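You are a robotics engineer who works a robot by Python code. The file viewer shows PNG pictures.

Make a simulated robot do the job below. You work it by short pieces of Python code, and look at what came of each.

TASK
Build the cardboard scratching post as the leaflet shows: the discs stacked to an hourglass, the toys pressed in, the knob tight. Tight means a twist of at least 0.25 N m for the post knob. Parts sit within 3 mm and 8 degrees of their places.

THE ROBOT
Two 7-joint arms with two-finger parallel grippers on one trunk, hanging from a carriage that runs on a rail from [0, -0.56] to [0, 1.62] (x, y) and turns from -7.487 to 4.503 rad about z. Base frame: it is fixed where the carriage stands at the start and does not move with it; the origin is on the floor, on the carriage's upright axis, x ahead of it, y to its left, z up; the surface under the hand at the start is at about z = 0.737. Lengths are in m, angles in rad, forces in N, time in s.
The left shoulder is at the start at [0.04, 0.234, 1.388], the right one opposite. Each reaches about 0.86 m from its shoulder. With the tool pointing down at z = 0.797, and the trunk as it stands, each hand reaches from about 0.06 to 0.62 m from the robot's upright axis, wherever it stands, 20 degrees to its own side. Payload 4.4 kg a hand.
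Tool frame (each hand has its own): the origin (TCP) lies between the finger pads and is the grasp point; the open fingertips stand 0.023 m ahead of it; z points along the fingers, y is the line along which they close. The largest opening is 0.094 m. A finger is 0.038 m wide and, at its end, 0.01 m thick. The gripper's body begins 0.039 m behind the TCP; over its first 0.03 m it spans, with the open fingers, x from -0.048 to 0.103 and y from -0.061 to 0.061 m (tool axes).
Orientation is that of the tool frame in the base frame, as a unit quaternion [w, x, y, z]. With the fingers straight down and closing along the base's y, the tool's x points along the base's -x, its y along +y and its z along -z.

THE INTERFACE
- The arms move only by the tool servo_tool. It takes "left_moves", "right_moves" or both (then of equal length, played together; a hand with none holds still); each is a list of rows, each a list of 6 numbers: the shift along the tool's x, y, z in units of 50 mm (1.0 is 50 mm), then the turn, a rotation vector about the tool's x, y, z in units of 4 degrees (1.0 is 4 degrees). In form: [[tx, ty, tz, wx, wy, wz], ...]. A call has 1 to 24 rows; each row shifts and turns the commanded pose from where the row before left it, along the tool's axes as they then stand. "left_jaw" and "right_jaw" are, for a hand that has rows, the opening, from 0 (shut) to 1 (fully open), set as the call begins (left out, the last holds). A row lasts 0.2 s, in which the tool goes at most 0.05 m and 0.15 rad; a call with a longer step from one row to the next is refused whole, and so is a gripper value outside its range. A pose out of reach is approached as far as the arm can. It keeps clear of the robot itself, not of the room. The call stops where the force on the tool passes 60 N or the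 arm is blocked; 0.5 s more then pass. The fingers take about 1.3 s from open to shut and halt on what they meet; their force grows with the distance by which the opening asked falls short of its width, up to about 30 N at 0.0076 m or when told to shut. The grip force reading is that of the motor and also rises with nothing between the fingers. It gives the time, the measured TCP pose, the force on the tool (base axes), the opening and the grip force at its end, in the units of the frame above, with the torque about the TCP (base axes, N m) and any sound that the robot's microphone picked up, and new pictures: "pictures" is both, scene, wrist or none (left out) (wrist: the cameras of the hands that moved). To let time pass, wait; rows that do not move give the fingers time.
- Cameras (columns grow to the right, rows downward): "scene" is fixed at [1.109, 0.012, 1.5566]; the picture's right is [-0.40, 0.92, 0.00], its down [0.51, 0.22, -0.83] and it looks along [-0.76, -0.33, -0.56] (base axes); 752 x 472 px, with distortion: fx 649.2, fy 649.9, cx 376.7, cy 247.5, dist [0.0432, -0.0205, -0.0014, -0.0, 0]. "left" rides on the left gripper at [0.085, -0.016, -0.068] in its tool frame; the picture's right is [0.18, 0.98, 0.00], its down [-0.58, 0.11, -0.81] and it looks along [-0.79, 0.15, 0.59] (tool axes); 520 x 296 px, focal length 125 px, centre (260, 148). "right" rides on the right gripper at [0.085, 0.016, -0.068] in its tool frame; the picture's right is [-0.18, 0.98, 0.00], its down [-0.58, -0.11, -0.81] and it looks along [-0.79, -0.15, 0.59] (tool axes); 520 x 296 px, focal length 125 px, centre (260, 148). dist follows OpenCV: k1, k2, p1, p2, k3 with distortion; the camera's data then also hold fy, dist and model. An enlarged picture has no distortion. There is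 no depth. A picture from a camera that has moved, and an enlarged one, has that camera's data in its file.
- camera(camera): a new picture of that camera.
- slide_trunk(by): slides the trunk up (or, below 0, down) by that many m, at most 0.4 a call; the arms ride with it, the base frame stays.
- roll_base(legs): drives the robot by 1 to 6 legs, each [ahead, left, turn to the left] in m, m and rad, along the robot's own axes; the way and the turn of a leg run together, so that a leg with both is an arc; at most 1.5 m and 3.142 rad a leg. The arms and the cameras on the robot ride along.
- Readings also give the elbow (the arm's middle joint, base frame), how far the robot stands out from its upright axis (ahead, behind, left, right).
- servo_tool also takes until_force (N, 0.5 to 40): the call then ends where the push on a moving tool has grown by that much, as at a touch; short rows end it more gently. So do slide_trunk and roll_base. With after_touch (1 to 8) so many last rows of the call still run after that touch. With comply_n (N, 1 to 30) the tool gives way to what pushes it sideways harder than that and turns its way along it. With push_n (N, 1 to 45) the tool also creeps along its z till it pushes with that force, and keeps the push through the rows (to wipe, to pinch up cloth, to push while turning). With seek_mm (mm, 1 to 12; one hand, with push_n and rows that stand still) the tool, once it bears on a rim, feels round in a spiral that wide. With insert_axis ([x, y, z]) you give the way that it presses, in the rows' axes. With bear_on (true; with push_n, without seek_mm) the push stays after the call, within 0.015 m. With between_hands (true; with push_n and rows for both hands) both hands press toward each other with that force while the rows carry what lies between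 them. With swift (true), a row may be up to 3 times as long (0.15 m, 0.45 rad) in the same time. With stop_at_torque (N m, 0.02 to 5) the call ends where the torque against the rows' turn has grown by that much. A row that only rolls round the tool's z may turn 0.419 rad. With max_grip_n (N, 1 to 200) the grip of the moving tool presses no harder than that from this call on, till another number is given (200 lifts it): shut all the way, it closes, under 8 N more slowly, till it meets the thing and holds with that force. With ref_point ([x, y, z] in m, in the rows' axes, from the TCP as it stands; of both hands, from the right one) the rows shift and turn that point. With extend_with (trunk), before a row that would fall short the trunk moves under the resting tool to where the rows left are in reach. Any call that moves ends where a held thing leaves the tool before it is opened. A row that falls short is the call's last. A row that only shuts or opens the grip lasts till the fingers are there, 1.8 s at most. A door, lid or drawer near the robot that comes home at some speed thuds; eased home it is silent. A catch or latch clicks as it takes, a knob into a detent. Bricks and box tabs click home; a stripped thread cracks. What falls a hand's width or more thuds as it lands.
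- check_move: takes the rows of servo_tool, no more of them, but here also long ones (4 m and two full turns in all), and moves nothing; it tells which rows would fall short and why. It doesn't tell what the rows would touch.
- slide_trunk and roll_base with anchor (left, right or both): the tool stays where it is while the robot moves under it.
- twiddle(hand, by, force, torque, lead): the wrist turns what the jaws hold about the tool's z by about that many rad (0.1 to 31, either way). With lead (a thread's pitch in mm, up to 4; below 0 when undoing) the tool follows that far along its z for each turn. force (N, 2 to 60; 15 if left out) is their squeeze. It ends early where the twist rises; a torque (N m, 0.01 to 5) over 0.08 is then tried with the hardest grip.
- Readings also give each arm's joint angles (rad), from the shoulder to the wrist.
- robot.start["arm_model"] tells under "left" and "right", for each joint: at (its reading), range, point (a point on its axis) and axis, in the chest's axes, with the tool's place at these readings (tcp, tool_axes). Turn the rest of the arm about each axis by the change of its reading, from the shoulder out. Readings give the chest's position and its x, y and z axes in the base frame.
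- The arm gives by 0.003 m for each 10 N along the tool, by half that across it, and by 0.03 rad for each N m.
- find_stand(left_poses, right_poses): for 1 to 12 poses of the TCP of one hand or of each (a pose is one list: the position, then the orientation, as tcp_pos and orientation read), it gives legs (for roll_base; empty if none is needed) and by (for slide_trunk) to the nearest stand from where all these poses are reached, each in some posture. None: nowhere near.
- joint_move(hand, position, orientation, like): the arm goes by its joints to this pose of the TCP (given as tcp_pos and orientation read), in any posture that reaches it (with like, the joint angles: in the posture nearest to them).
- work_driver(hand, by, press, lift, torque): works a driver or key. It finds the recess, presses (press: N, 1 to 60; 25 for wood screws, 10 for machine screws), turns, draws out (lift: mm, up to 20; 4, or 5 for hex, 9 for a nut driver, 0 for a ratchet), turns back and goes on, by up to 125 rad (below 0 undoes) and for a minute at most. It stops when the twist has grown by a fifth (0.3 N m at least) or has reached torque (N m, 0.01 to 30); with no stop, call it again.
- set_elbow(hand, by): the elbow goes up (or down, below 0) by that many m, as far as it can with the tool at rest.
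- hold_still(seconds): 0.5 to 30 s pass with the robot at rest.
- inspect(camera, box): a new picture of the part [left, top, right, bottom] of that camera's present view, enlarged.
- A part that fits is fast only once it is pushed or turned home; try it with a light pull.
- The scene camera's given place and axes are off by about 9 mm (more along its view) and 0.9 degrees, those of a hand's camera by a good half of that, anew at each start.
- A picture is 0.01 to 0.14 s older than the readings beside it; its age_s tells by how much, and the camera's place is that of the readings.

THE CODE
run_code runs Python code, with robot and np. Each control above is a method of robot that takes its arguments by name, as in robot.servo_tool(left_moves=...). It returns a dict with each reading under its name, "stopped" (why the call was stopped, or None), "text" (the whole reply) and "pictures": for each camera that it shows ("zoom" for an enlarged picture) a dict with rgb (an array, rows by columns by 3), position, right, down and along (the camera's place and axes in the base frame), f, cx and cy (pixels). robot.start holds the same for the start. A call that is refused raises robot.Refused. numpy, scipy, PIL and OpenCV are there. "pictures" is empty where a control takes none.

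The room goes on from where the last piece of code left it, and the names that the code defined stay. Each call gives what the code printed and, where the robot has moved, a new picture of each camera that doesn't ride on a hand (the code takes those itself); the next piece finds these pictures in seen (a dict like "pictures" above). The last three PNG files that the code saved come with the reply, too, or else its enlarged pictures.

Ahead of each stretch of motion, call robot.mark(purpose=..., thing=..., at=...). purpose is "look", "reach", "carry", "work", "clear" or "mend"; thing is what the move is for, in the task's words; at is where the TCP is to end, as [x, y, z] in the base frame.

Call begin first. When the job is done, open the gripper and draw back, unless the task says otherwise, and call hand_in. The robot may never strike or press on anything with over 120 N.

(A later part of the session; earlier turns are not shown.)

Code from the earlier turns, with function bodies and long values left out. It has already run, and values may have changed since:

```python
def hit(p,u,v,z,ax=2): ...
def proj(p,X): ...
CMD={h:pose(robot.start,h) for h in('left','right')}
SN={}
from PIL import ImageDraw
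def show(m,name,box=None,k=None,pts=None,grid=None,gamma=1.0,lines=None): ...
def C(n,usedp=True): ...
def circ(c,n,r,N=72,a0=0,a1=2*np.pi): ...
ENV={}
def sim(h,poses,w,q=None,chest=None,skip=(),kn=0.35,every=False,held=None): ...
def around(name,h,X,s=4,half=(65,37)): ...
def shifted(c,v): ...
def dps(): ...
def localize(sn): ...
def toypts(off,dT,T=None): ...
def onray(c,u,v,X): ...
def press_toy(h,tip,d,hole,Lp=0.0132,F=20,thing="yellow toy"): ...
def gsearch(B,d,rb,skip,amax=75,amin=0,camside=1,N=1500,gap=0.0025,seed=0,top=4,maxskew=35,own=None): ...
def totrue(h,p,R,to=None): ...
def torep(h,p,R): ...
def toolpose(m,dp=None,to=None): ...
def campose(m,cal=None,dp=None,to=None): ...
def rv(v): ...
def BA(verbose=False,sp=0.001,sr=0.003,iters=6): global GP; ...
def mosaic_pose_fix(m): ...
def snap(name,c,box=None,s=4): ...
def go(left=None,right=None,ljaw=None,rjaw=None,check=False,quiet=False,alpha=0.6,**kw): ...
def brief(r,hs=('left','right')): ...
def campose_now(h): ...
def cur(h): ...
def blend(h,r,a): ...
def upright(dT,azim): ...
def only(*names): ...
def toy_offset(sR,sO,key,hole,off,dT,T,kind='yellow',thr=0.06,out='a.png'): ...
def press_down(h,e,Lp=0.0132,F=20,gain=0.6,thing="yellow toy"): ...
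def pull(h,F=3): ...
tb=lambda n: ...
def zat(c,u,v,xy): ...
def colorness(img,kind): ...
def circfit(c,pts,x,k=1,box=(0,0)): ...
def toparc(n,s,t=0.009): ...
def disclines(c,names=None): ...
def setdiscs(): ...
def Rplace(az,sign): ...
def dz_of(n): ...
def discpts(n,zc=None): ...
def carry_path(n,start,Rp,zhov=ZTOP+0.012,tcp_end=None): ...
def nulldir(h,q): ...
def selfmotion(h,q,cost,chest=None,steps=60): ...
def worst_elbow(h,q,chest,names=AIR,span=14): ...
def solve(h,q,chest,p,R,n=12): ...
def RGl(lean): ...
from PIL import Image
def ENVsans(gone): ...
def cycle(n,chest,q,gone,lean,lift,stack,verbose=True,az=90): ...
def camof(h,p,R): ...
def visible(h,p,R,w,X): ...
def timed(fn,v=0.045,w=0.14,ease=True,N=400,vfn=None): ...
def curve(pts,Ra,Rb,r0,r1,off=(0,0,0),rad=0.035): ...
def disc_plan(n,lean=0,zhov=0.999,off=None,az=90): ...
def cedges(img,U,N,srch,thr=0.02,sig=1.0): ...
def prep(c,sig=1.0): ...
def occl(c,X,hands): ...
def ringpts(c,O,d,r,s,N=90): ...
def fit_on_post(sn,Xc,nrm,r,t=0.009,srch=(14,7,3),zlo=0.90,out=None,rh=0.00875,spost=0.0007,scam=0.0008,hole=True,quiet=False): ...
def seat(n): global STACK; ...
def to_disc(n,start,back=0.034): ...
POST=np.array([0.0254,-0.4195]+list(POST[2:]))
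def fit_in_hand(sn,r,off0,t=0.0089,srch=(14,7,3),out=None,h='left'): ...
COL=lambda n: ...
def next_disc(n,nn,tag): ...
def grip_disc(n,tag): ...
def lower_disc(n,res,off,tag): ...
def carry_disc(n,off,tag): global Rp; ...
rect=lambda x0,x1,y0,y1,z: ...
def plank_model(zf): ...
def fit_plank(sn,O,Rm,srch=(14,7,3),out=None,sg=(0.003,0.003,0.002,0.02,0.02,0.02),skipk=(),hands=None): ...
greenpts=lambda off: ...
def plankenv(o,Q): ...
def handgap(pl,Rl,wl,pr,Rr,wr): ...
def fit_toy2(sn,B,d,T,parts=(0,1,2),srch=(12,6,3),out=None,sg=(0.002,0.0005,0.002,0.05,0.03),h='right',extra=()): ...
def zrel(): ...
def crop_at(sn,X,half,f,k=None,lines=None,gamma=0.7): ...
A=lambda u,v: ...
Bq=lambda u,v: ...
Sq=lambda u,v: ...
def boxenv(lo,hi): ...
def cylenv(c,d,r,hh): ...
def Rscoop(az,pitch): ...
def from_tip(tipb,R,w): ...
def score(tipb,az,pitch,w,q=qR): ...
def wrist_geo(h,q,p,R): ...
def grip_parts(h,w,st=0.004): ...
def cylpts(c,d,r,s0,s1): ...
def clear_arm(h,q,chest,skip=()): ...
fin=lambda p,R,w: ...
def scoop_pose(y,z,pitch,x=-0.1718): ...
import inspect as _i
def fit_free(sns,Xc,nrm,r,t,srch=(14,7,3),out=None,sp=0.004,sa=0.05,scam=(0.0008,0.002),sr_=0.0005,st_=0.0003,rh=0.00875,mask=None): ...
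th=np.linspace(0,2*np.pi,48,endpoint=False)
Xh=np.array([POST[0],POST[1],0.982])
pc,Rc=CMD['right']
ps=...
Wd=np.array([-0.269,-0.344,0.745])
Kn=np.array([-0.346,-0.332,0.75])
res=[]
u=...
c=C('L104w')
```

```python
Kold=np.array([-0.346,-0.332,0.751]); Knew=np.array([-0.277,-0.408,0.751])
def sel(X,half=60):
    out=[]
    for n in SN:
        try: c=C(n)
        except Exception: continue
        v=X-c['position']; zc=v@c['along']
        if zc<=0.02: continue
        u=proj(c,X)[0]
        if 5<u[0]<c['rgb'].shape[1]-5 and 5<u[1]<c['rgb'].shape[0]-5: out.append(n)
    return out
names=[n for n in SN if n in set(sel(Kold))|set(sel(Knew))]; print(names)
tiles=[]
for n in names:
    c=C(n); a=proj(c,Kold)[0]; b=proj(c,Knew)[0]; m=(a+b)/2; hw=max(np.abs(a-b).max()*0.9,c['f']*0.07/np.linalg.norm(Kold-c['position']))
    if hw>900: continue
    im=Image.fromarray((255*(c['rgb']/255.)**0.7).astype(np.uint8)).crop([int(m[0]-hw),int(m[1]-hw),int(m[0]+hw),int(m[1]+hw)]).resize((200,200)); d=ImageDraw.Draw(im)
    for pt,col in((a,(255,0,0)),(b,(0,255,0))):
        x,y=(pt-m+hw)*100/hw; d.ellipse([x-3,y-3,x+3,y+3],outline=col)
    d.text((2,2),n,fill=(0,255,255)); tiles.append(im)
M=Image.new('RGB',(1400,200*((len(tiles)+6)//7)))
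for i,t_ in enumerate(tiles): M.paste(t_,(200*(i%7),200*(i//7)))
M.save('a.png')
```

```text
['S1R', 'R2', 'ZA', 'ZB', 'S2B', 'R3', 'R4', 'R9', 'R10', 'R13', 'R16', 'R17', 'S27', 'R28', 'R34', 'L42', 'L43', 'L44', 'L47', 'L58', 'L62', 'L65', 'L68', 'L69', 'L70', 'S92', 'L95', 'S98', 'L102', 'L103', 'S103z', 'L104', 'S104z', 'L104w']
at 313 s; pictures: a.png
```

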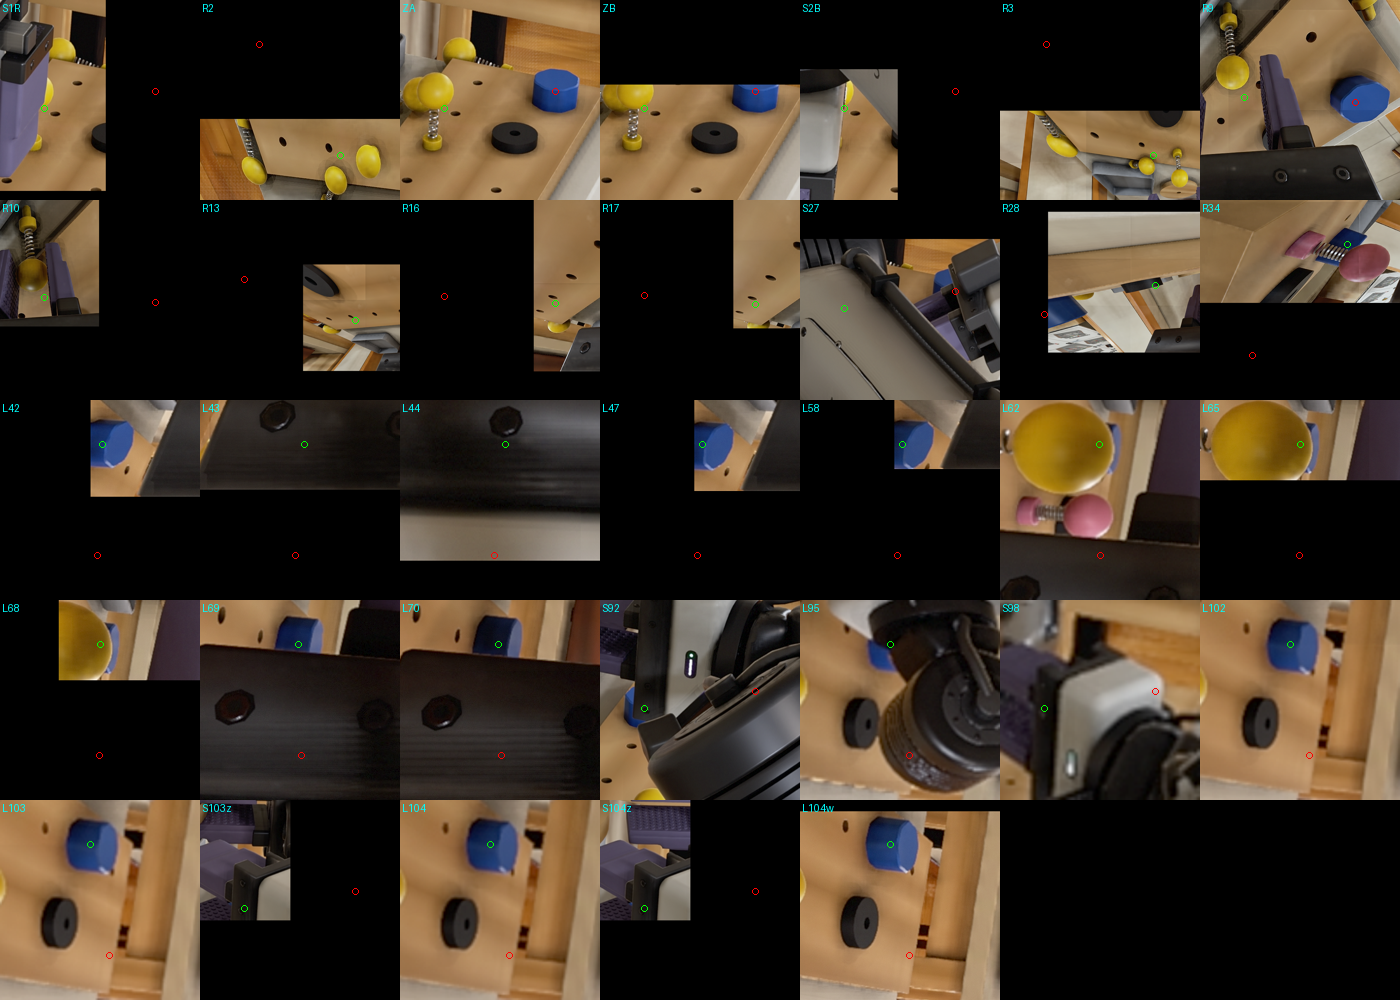

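```python
W0=np.array([-0.269,-0.3445,0.7432])
OW,dW,xW=fit_free(['L104w','R13','ZA'],W0,np.array([0,0,1.]),0.019,0.004,srch=(14,8,4),out='pf',scam=(0.001,0.001,0.002),sa=0.002,sr_=0.002,st_=0.002,rh=0.0046)
for i,(n,hw) in enumerate((('L104w',60),('R13',260),('ZA',90))):
    im=Image.open('pf%d.png'%i); u=proj(C(n),OW)[0]; im.crop([int(u[0]-hw),int(u[1]-hw),int(u[0]+hw),int(u[1]+hw)]).resize((460,460),Image.BICUBIC).save('t%d.png'%i)
M=Image.new('RGB',(1380,460))
for i in range(3): M.paste(Image.open('t%d.png'%i),(460*i,0))
M.save('a.png')
K0=np.array([-0.277,-0.408,0.7512])
OK_,dK,xK=fit_free(['L104w','R34'],K0,np.array([0,0,1.]),0.0195,0.012,srch=(14,8,4),out='pk',scam=(0.001,0.001),sa=0.002,sr_=0.002,st_=0.002,rh=0.002)
show('L104w','b.png',box=[200,0,340,100],gamma=0.7,lines=[proj(C('L104w'),circ(OK_+[0,0,s*(0.012+xK[6])],[0,0,1],0.0195+xK[5])) for s in(-1,1)])
```

```text
O [-0.2662 -0.3443  0.7442] nrm [-0. -0.  1.] dr,dt,drh [-0.26  0.47 -0.18] cams [-0.1  1.   0.2 -0.1 -0.8 -0.3  0.2 -1.1  0.1] [(0, 'd', 128, np.float64(0.28)), (0, 'h', 60, np.float64(0.36)), (1, 'd', 184, np.float64(0.03)), (1, 'h', 60, np.float64(0.08)), (2, 'd', 36, np.float64(0.04)), (2, 'h', 60, np.float64(0.21))]
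O [-0.2818 -0.4101  0.75  ] nrm [ 0. -0.  1.] dr,dt,drh [-2.64 -1.05 -0.  ] cams [-0.1 -0.  -0.3  0.4  0.1  0.3] [(0, 'd', 145, np.float64(1.03)), (1, 'd', 141, np.float64(0.49))]
b.png box [200, 0, 340, 100] k 10.0
at 313 s; pictures: a.png, pk0.png, b.png
```

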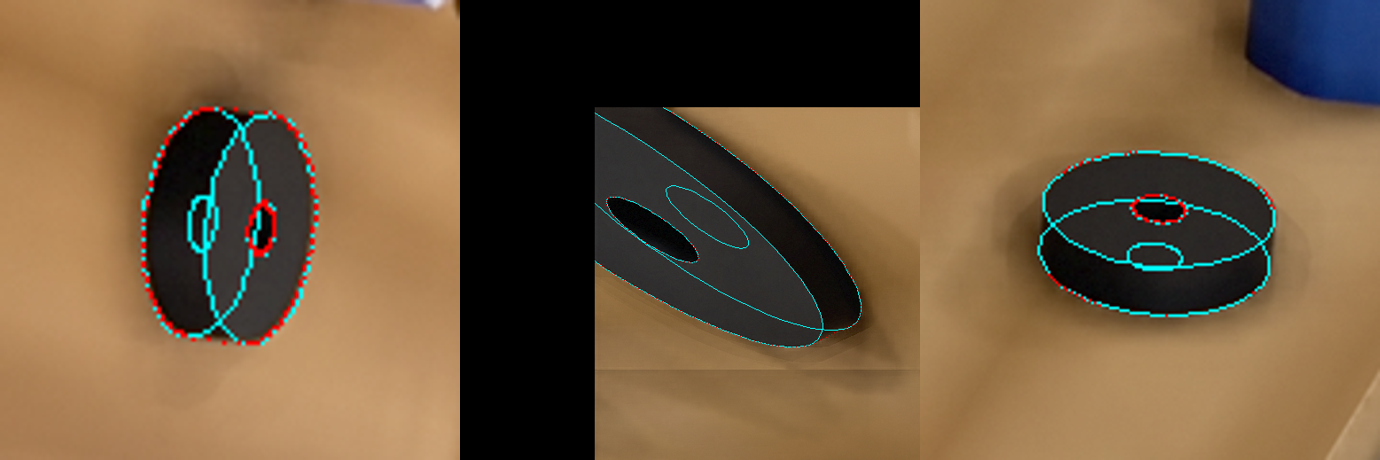

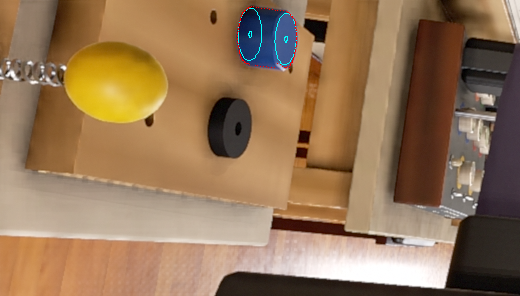

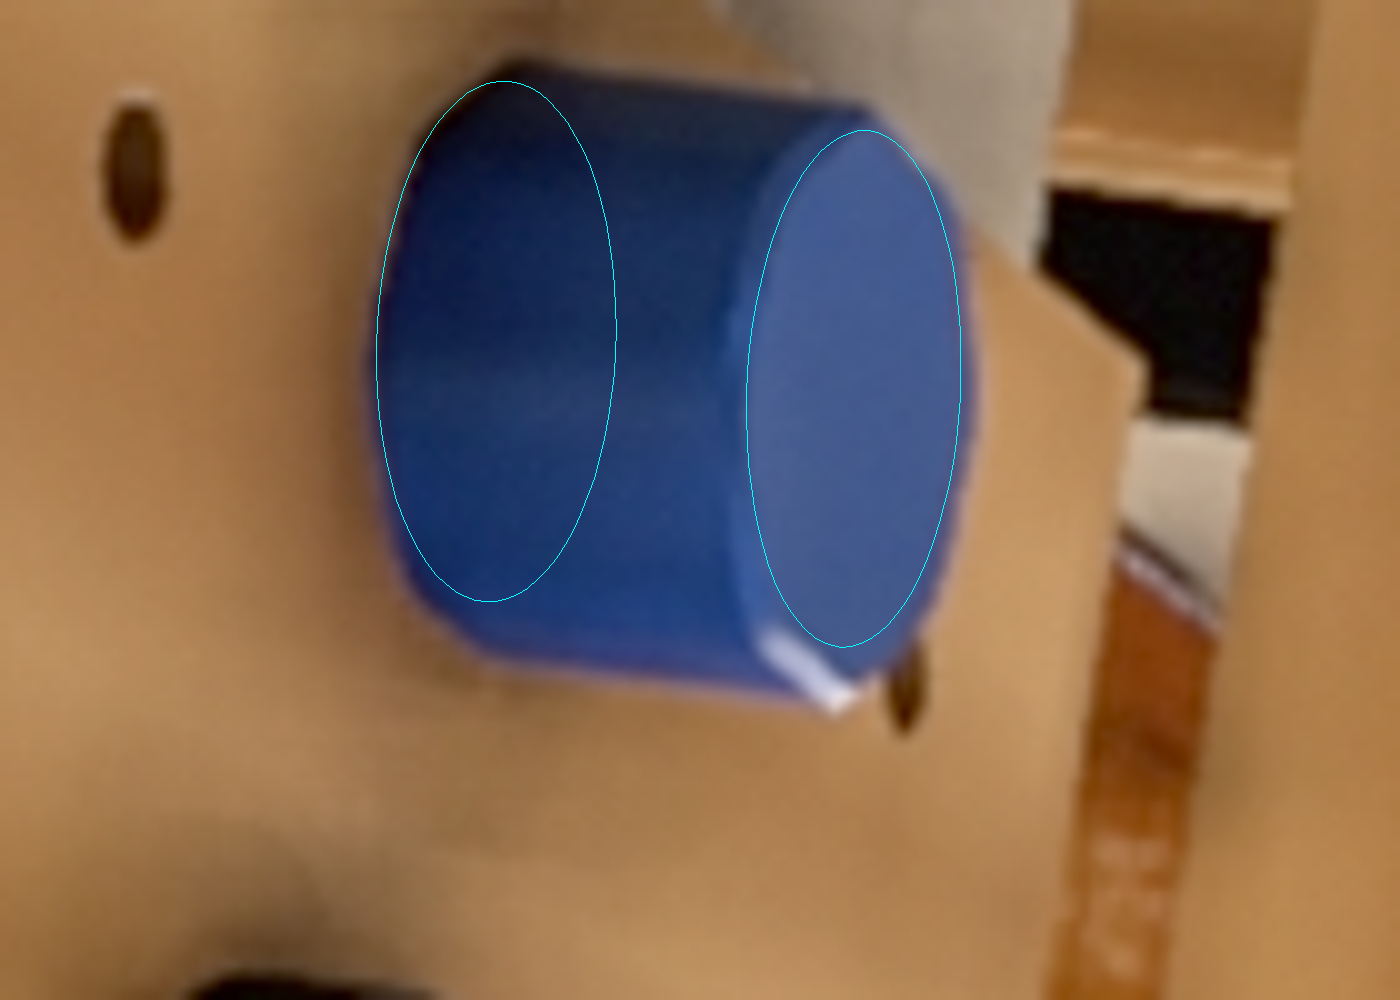

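```python
WASH=np.array([-0.2662,-0.3443,0.7440]); KNOB=np.array([-0.280,-0.407,0.7512])
ENV['washer']=cylenv(WASH,[0,0,1],0.0188,0.0045); ENV['knob']=cylenv(KNOB,[0,0,1],0.0205,0.0125)
def Rdown(azx):
    a=np.radians(azx); x=np.array([np.cos(a),np.sin(a),0]); z=np.array([0,0,-1.]); return np.stack([x,np.cross(z,x),z],1)
p,R=CMD['right']; WO=0.054
hov=np.array([WASH[0],WASH[1],0.7485+0.023+0.022])
for azx in (90,105,120,135):
    Rw=Rdown(azx)
    fn=curve([p,p+[-0.05,0.022,0.0],[-0.20,-0.32,0.90],hov+[0,0,0.03],hov],R,Rw,0.015,0.035,rad=0.04)
    ps=timed(fn,0.04,0.125); print(azx)
    q=sim('right',ps,WO)
    q1=sim('right',[(hov-[0,0,dz],Rw) for dz in(0.015,0.0295)],WO,q=q,skip=('washer',))
    # on to the post
    top=np.array([POST[0],POST[1],1.035])
    fn=curve([hov-[0,0,0.0295],hov+[0,0,0.05],[-0.19,-0.36,1.0],[-0.08,-0.39,1.065],top+[0,0,0.02],top],Rw,Rdown(125),0.03,0.03,rad=0.04)
    q2=sim('right',timed(fn,0.04,0.125),0.037,q=q1,skip=('washer',))
```

```text
90
right 21 rows; ikerr 0.0000 maxdq 0.15 lim 0.24 q [-0.61  0.96 -0.51  1.72  0.47 -0.72  1.35] elb [-0.453 -0.288  1.218] [(23.5, 'f+', 'washer', 20), (23.5, 'f-', 'washer', 20), (26.1, 'f-', 'knob', 20), (27.4, 'f+', 's_plate', 0), (31.3, 'f+', 'pboard', 20), (31.3, 'f-', 'pboard', 20), (33.1, 'f+', 's_brown1', 0)]
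right 2 rows; ikerr 0.0000 maxdq 0.06 lim 0.58 q [-0.54  0.91 -0.57  1.61  0.48 -0.68  1.31] elb [-0.439 -0.283  1.197] [(1.8, 'f+', 'pboard', 1), (1.8, 'f-', 'pboard', 1), (22.2, 'f+', 'table', 1), (22.2, 'f-', 'table', 1), (25.2, 'f-', 'knob', 0), (39.3, 'f+', 'knob', 0), (41.3, 'box', 'knob', 1)]
right 14 rows; ikerr 0.0000 maxdq 0.18 lim 0.05 q [ 0.32  0.88 -0.81  2.21  0.83 -1.68  1.07] elb [-0.301 -0.432  1.183] [(16.0, 'f+', 'post', 13), (17.0, 'f-', 'post', 13), (23.5, 'f-', 'knob', 0), (25.0, 'f+', 'pboard', 0), (25.0, 'f-', 'pboard', 0), (29.7, 'f+', 's_plate', 13), (29.7, 'f-', 's_plate', 13)]
105
right 20 rows; ikerr 0.0000 maxdq 0.15 lim 0.26 q [-0.53  1.03 -0.67  1.72  0.44 -0.68  1.22] elb [-0.447 -0.314  1.226] [(18.8, 'f-', 'knob', 19), (23.5, 'f-', 'washer', 19), (23.5, 'f+', 'washer', 19), (27.5, 'f+', 's_plate', 0), (31.3, 'f+', 'pboard', 19), (31.3, 'f-', 'pboard', 19), (33.3, 'f+', 's_brown1', 0)]
right 2 rows; ikerr 0.0000 maxdq 0.06 lim 0.66 q [-0.46  0.97 -0.72  1.61  0.45 -0.64  1.17] elb [-0.435 -0.307  1.204] [(1.8, 'f+', 'pboard', 1), (1.8, 'f-', 'pboard', 1), (17.5, 'f-', 'knob', 0), (22.2, 'f+', 'table', 1), (22.2, 'f-', 'table', 1), (40.7, 'body', 'knob', 1), (41.3, 'box', 'knob', 1)]
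right 14 rows; ikerr 0.0000 maxdq 0.16 lim 0.05 q [ 0.34  0.89 -0.83  2.21  0.83 -1.67  1.08] elb [-0.301 -0.437  1.187] [(16.0, 'f+', 'post', 13), (17.0, 'f-', 'post', 13), (17.5, 'f-', 'knob', 0), (25.0, 'f+', 'pboard', 0), (25.0, 'f-', 'pboard', 0), (29.7, 'f+', 's_plate', 13), (29.7, 'f-', 's_plate', 13)]
120
right 19 rows; ikerr 0.0000 maxdq 0.16 lim 0.28 q [-0.44  1.08 -0.81  1.72  0.41 -0.65  1.06] elb [-0.441 -0.334  1.232] [(11.0, 'f-', 'knob', 18), (23.5, 'f-', 'washer', 18), (23.5, 'f+', 'washer', 18), (27.7, 'f+', 's_plate', 0), (31.3, 'f+', 'pboard', 18), (31.3, 'f-', 'pboard', 18), (33.4, 'f+', 's_brown1', 0)]
right 2 rows; ikerr 0.0000 maxdq 0.06 lim 0.74 q [-0.39  1.01 -0.85  1.61  0.42 -0.61  1.02] elb [-0.429 -0.326  1.209] [(1.8, 'f+', 'pboard', 1), (1.8, 'f-', 'pboard', 1), (8.2, 'f-', 'knob', 1), (22.2, 'f+', 'table', 1), (22.2, 'f-', 'table', 1), (39.3, 'body', 'knob', 1), (41.6, 'box', 'knob', 1)]
right 14 rows; ikerr 0.0000 maxdq 0.16 lim 0.05 q [ 0.36  0.9  -0.86  2.21  0.84 -1.65  1.1 ] elb [-0.301 -0.441  1.192] [(11.5, 'f-', 'knob', 0), (16.0, 'f+', 'post', 13), (17.0, 'f-', 'post', 13), (25.0, 'f+', 'pboard', 0), (25.0, 'f-', 'pboard', 0), (29.7, 'f+', 's_plate', 13), (29.7, 'f-', 's_plate', 13)]
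135
right 18 rows; ikerr 0.0000 maxdq 0.17 lim 0.29 q [-0.36  1.11 -0.93  1.72  0.38 -0.63  0.89] elb [-0.435 -0.349  1.236] [(7.3, 'f-', 'knob', 17), (23.5, 'f-', 'washer', 17), (23.5, 'f+', 'washer', 17), (27.9, 'f+', 's_plate', 0), (31.3, 'f+', 'pboard', 17), (31.3, 'f-', 'pboard', 17), (33.7, 'f+', 's_brown1', 0)]
right 2 rows; ikerr 0.0000 maxdq 0.06 lim 0.81 q [-0.32  1.04 -0.96  1.61  0.4  -0.59  0.84] elb [-0.424 -0.341  1.212] [(0.8, 'f-', 'knob', 1), (1.8, 'f+', 'pboard', 1), (1.8, 'f-', 'pboard', 1), (22.2, 'f+', 'table', 1), (22.2, 'f-', 'table', 1), (39.3, 'body', 'knob', 1), (44.2, 'box', 'knob', 1)]
right 14 rows; ikerr 0.0000 maxdq 0.15 lim 0.05 q [ 0.37  0.91 -0.88  2.21  0.85 -1.64  1.11] elb [-0.301 -0.444  1.195] [(9.5, 'f-', 'knob', 0), (16.0, 'f+', 'post', 13), (17.0, 'f-', 'post', 13), (25.0, 'f+', 'pboard', 0), (25.0, 'f-', 'pboard', 0), (29.7, 'f+', 's_plate', 13), (29.7, 'f-', 's_plate', 13)]
at 313 s; pictures: none, as the robot has not moved
```

```python
Rw=Rdown(105)
fn=curve([p,p+[-0.05,0.022,0.0],[-0.20,-0.32,0.90],hov+[0,0,0.03],hov],R,Rw,0.015,0.035,rad=0.04)
ps=timed(fn,0.04,0.125)
pl,Rl=cur('left'); print('gap',min(handgap(pl,Rl,0.0285,pp,RR,WO) for pp,RR in ps[:6]).round(3))
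rr=go(right=ps,check=True); assert 'every row is in reach' in rr['text']
robot.mark(purpose='reach',thing='washer',at=[float(WASH[0]),float(WASH[1]),0.764])
r=go(right=ps,rjaw=WO/0.094)
snap('R105','right',[130,0,390,222],4); around('L105w','left',np.array([-0.272,-0.375,0.748]),6,(30,20))
show('R105','a.png',gamma=0.7,grid=100,lines=[proj(C('R105'),circ(WASH+[0,0,0.0045],[0,0,1],0.0187)),proj(C('R105'),circ(KNOB+[0,0,0.012],[0,0,1],0.02))])
```

```text
gap 0.086
every row is in reach
right err mm [-0.1  1.   1.7] deg [-0.02  0.31 -0.04]
t 317.6 stopped: None
  right [-0.2663 -0.3447  0.7961] z [-0.004 -0.001 -1.   ] y [ 0.966  0.258 -0.004] F [0.5, -0.3, 0.7] M [0.0, -0.02, -0.05] w 0.0535 g 0.1 elb [-0.4481, -0.3142, 1.224] q [-0.538, 1.03, -0.658, 1.735, 0.436, -0.698, 1.22]
a.png box [0, 0, 1040, 888] k 1.1261
at 318 s; pictures: scene, a.png
```

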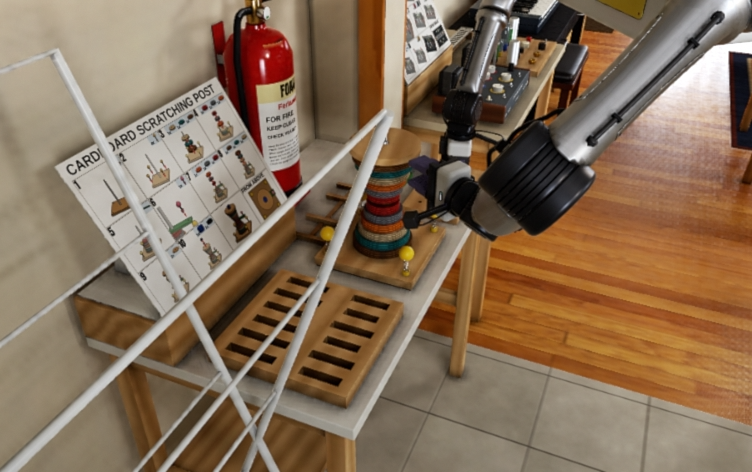

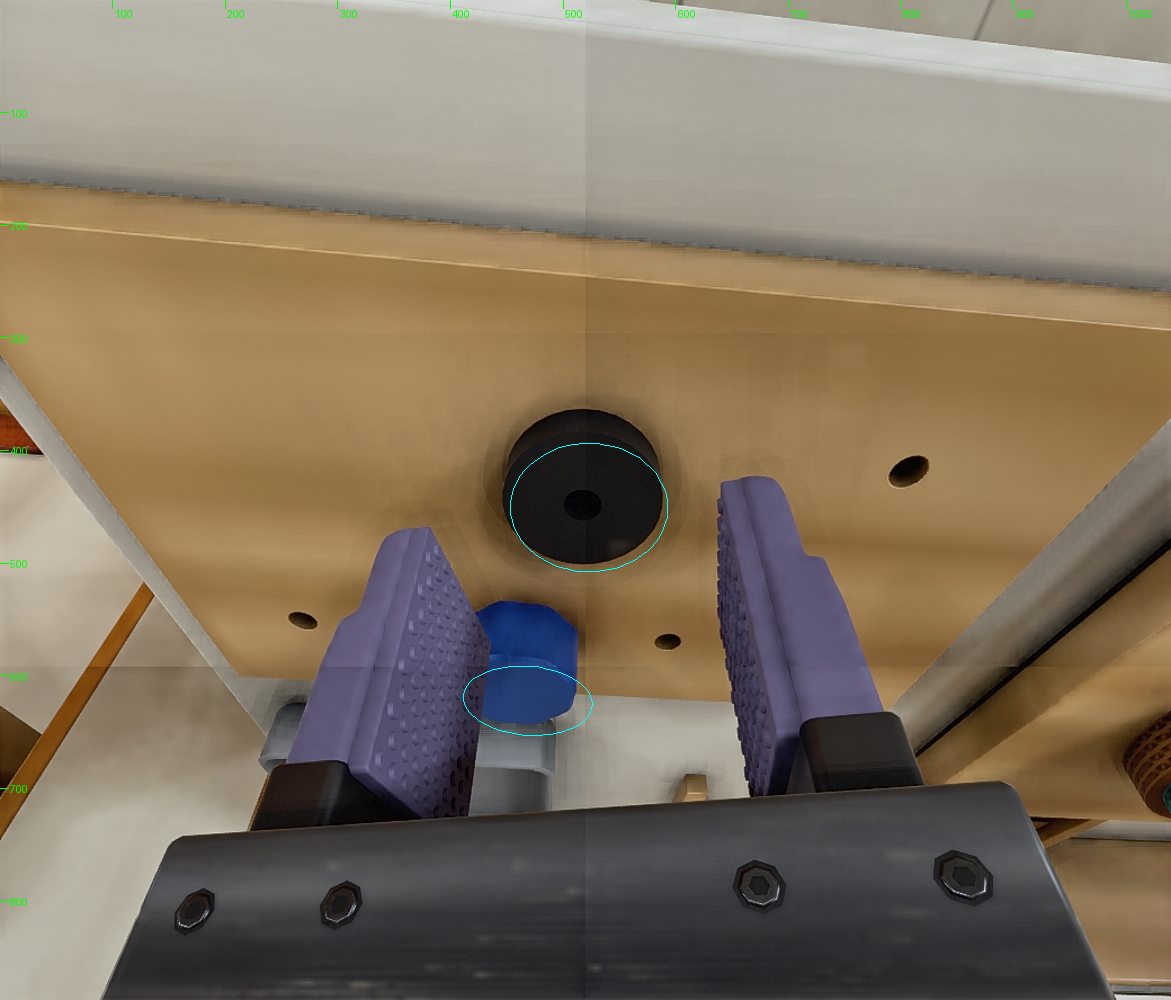

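```python
OW2,dW,xW=fit_free(['R105'],WASH+[-0.001,0.002,0],np.array([0,0,1.]),0.01874,0.0045,srch=(14,7,3),out='pf',scam=(0.00001,),sa=0.001,sr_=0.00003,st_=0.00005,rh=0.0044)
pt,Rt=toolpose(SN['R105']); print('rel tool',(Rt.T@(OW2-pt)).round(4),'pose',pt.round(4),cur('right')[0].round(4))
cL=C('L105w'); w=0.0535
lines=[proj(cL,pt+np.array([[x_,s*y_,0.023] for x_,y_ in((-0.019,w/2),(0.019,w/2),(0.019,w/2+0.01),(-0.019,w/2+0.01),(-0.019,w/2))])@Rt.T) for s in(-1,1)]+[proj(cL,circ(WASH+[0,0,s*0.0045],[0,0,1],0.0187)) for s in(-1,1)]
show('L105w','b.png',box=[130,0,400,230],gamma=0.7,lines=lines)
show('R105','a.png',box=[380,330,660,680],gamma=0.55,grid=20)
```

```text
O [-0.2679 -0.342   0.7438] nrm [0. 0. 1.] dr,dt,drh [ 0.   -0.    0.03] cams [ 0. -0.  0.] [(0, 'd', 131, np.float64(0.04)), (0, 'h', 60, np.float64(0.2))]
rel tool [ 0.0002 -0.0012  0.0505] pose [-0.2663 -0.3418  0.7942] [-0.2663 -0.3433  0.7952]
b.png box [130, 0, 400, 230] k 4.3478
a.png box [380, 330, 660, 680] k 2.8571
at 318 s; pictures: pf0.png, b.png, a.png
```

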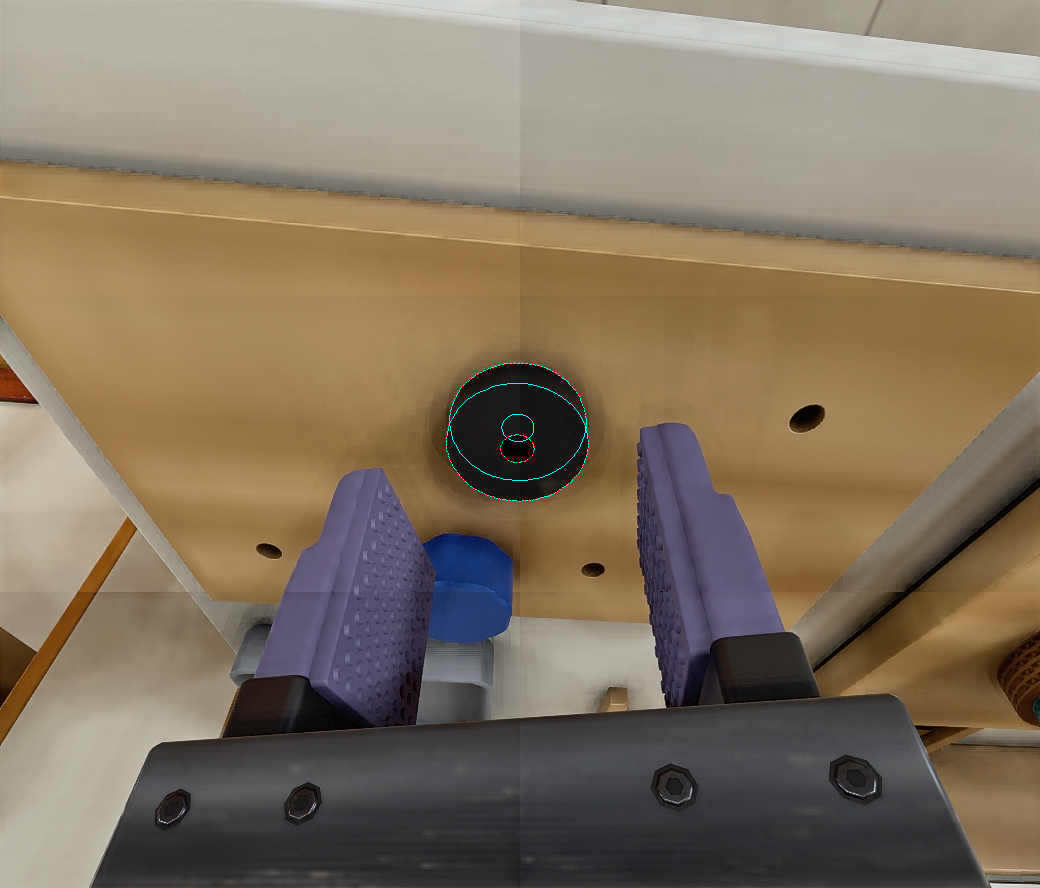

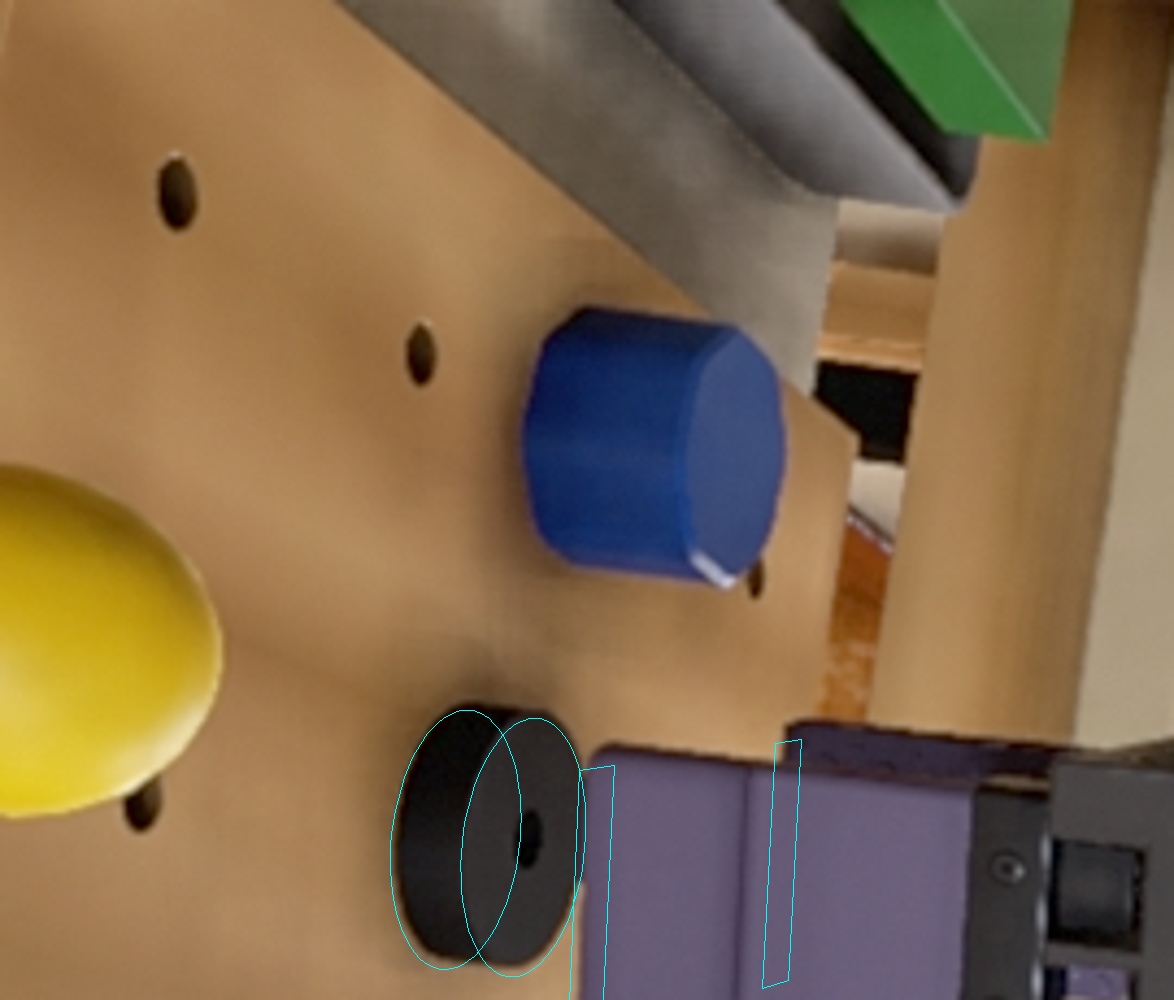

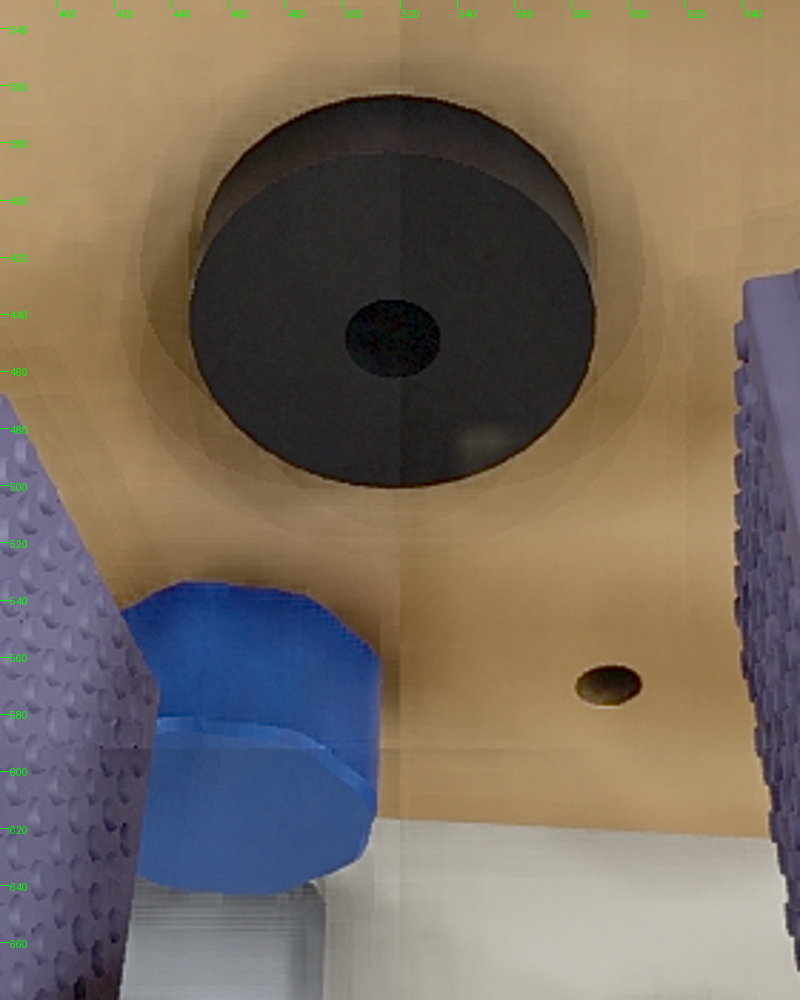

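```python
pc,Rc=CMD['right']; d=np.array([-0.0012,-0.0001,0])
ps=[(pc+d+[0,0,-dz],Rw) for dz in (0.010,0.021,0.0297)]
r=go(right=ps,alpha=0.4)
snap('R106','right',[195,60,325,170],6)
pt,Rt=toolpose(SN['R106'])
OW3,dW,xW=fit_free(['R106'],pt+Rt@[0,0,0.0205],np.array([0,0,1.]),0.01874,0.0045,srch=(14,7,3),out='pf',scam=(0.00001,),sa=0.001,sr_=0.00003,st_=0.00005,rh=0.0044)
print('rel tool',(Rt.T@(OW3-pt)).round(4))
```

```text
right err mm [1.  0.1 1.2] deg [ 0.23 -0.15  0.05]
t 318.6 stopped: None
  right [-0.2668 -0.3438  0.7663] z [ 0.002  0.004 -1.   ] y [0.966 0.26  0.003] F [0.3, -0.8, -0.1] M [-0.01, 0.0, 0.0] w 0.0535 g 0.1 elb [-0.4372, -0.304, 1.2071] q [-0.483, 0.967, -0.691, 1.62, 0.461, -0.648, 1.154]
O [-0.2672 -0.3433  0.7441] nrm [ 0. -0.  1.] dr,dt,drh [ 0.   -0.01  0.02] cams [ 0. -0.  0.] [(0, 'd', 159, np.float64(0.23)), (0, 'h', 60, np.float64(0.23))]
rel tool [ 0.0005 -0.001   0.0216]
at 319 s; pictures: scene, pf0.png
```

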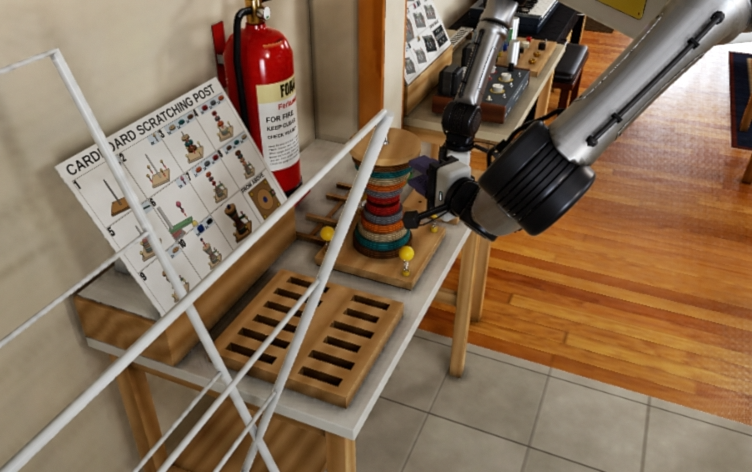

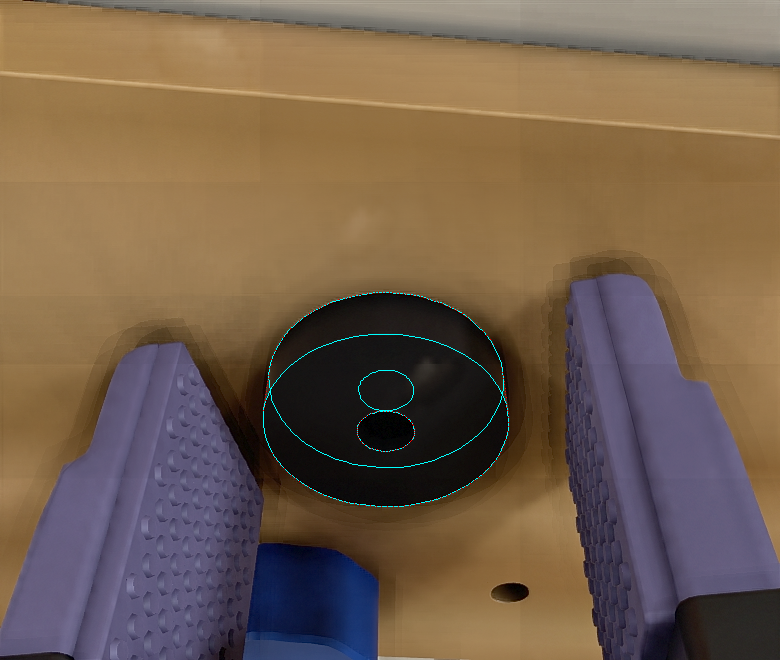

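```python
pc,Rc=CMD['right']; t_=(pc+[-0.0005,0,-0.0014],Rc)
r=go(right=[t_]*4,rjaw=0.0,alpha=0.3,max_grip_n=200)
snap('R107','right',[195,60,325,170],6)
pt,Rt=toolpose(SN['R107'])
OW3,dW,xW=fit_free(['R107'],pt+Rt@[0,0,0.020],np.array([0,0,1.]),0.01874,0.0045,srch=(14,7,3),out='pf',scam=(0.00001,),sa=0.02,sr_=0.00003,st_=0.00005,rh=0.0044)
OFFW=Rt.T@(OW3-pt); print('rel tool',OFFW.round(4),(Rt.T@dW).round(3))
```

```text
right err mm [-0.2 -0.5  0.7] deg [ 0.09 -0.03  0.03]
t 319.6 stopped: None
  right [-0.2685 -0.3448  0.7652] z [-0.     0.004 -1.   ] y [0.966 0.26  0.001] F [-0.5, 0.4, 0.9] M [-0.02, 0.01, 0.02] w 0.0366 g 30.1 elb [-0.4369, -0.3059, 1.2041] q [-0.482, 0.965, -0.693, 1.611, 0.464, -0.642, 1.15]
O [-0.2672 -0.3429  0.7439] nrm [0. 0. 1.] dr,dt,drh [ 0.   -0.    0.04] cams [ 0. -0.  0.] [(0, 'd', 94, np.float64(0.21)), (0, 'h', 29, np.float64(0.11))]
rel tool [0.0008 0.     0.0201] [ 0.002  0.005 -1.   ]
at 320 s; pictures: scene, pf0.png
```

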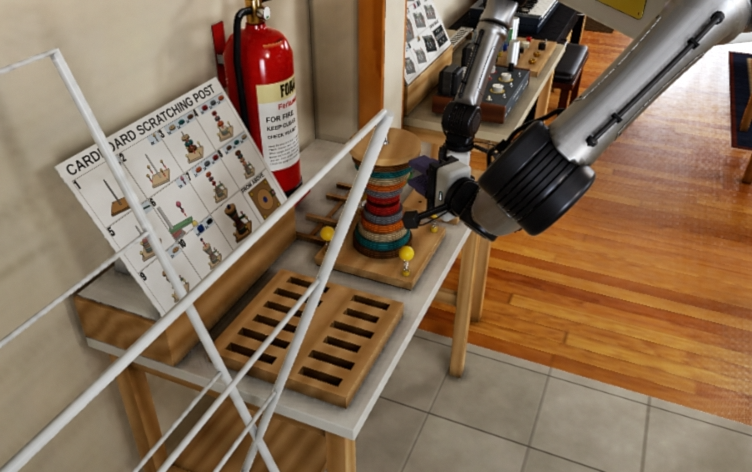

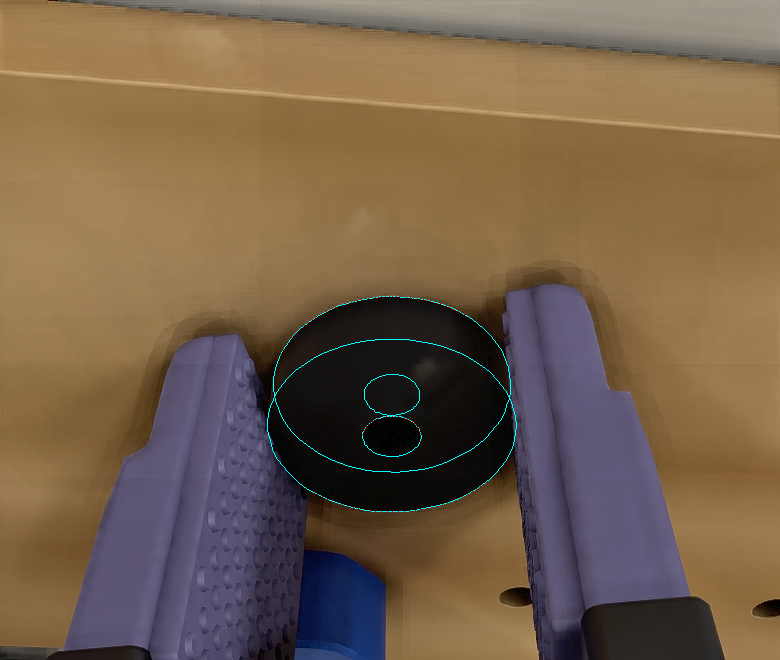

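```python
ENV.pop('washer')
heldW=np.concatenate([OFFW+np.stack([0.0187*np.cos(th),0.0187*np.sin(th),np.full(48,s)],1) for s in(-0.0045,0.0045)])
p,R=CMD['right']; c0=p+R@OFFW; goal=np.array([POST[0],POST[1],1.005+0.012+0.0045])
for azx in (123,140):
    Rt_=Rdown(azx)
    fn=curve([c0,c0+[0,0,0.06],[-0.19,-0.40,0.94],[-0.09,-0.43,1.032],goal+[-0.015,0,0.012],goal],R,Rt_,0.04,0.03,OFFW,rad=0.04)
    ps=timed(fn,0.04,0.125)
    q=sim('right',ps,0.0366,held=heldW)
    rr=go(right=ps,check=True)
```

```text
right 13 rows; ikerr 0.0000 maxdq 0.16 lim 0.17 q [ 0.34  0.89 -0.82  2.22  0.85 -1.68  1.12] elb [-0.3   -0.438  1.188] [(18.3, 'f-', 'knob', 0), (19.6, 'held', 'post', 12), (20.7, 'f+', 'post', 12), (21.5, 'f-', 'post', 12), (24.1, 'held', 'pboard', 0), (25.7, 'f-', 'pboard', 0), (25.8, 'f+', 'pboard', 0)]
every row is in reach
right 13 rows; ikerr 0.0000 maxdq 0.16 lim 0.17 q [ 0.37  0.9  -0.86  2.22  0.86 -1.67  0.84] elb [-0.3   -0.443  1.193] [(18.3, 'f-', 'knob', 0), (19.6, 'held', 'post', 12), (20.6, 'f+', 'post', 12), (21.6, 'f-', 'post', 12), (24.1, 'held', 'pboard', 0), (25.7, 'f-', 'pboard', 0), (25.8, 'f+', 'pboard', 0)]
every row is in reach
at 320 s; pictures: scene
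```

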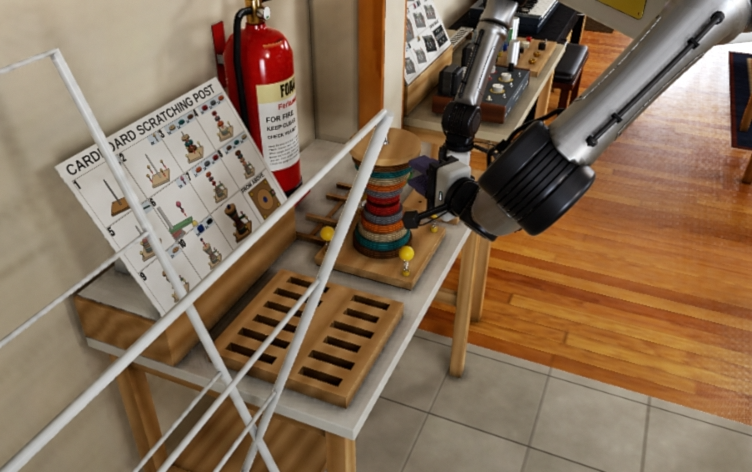

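```python
Rt_=Rdown(128)
fn=curve([c0,c0+[0,0,0.06],[-0.19,-0.40,0.94],[-0.09,-0.43,1.032],goal+[-0.015,0,0.010],goal],R,Rt_,0.04,0.03,OFFW,rad=0.04)
ps=timed(fn,0.04,0.125,vfn=lambda u:0.04 if u<0.8 else 0.04-0.025*(u-0.8)/0.2)
robot.mark(purpose='carry',thing='washer',at=[float(POST[0]),float(POST[1]),1.0066])
r=go(right=ps)
Xs=np.array([POST[0],POST[1],1.003])
around('L108','left',Xs,6,(43,25)); snap('R108','right',[195,50,325,160],6)
def stud_lines(c,P=POST):
    return [proj(c,circ(np.array([P[0],P[1],z]),[0,0,1],r_)) for z,r_ in((1.0045,0.004),(0.9855,0.004),(0.9825,0.008))]
p,R=cur('right'); Ow=p+R@OFFW
for n,f in(('L108','a.png'),('R108','b.png')):
    c=C(n); show(n,f,gamma=0.7,lines=stud_lines(c)+[proj(c,circ(Ow+s*0.0045*R[:,2],R[:,2],0.0187)) for s in(-1,1)])
```

```text
right err mm [ 0.4  1.1 -0. ] deg [ 0.02  0.17 -0.22]
t 323.0 stopped: None
  right [ 0.0265 -0.4187  1.0416] z [-0.003  0.    -1.   ] y [ 0.79   0.612 -0.002] F [0.1, -0.6, -0.7] M [-0.01, 0.01, -0.01] w 0.0366 g 29.5 elb [-0.2975, -0.4198, 1.1647] q [0.255, 0.829, -0.703, 2.224, 0.803, -1.759, 0.976]
a.png box [0, 0, 521, 300] k 2.6871
b.png box [0, 0, 780, 660] k 1.5152
at 323 s; pictures: scene, a.png, b.png
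```

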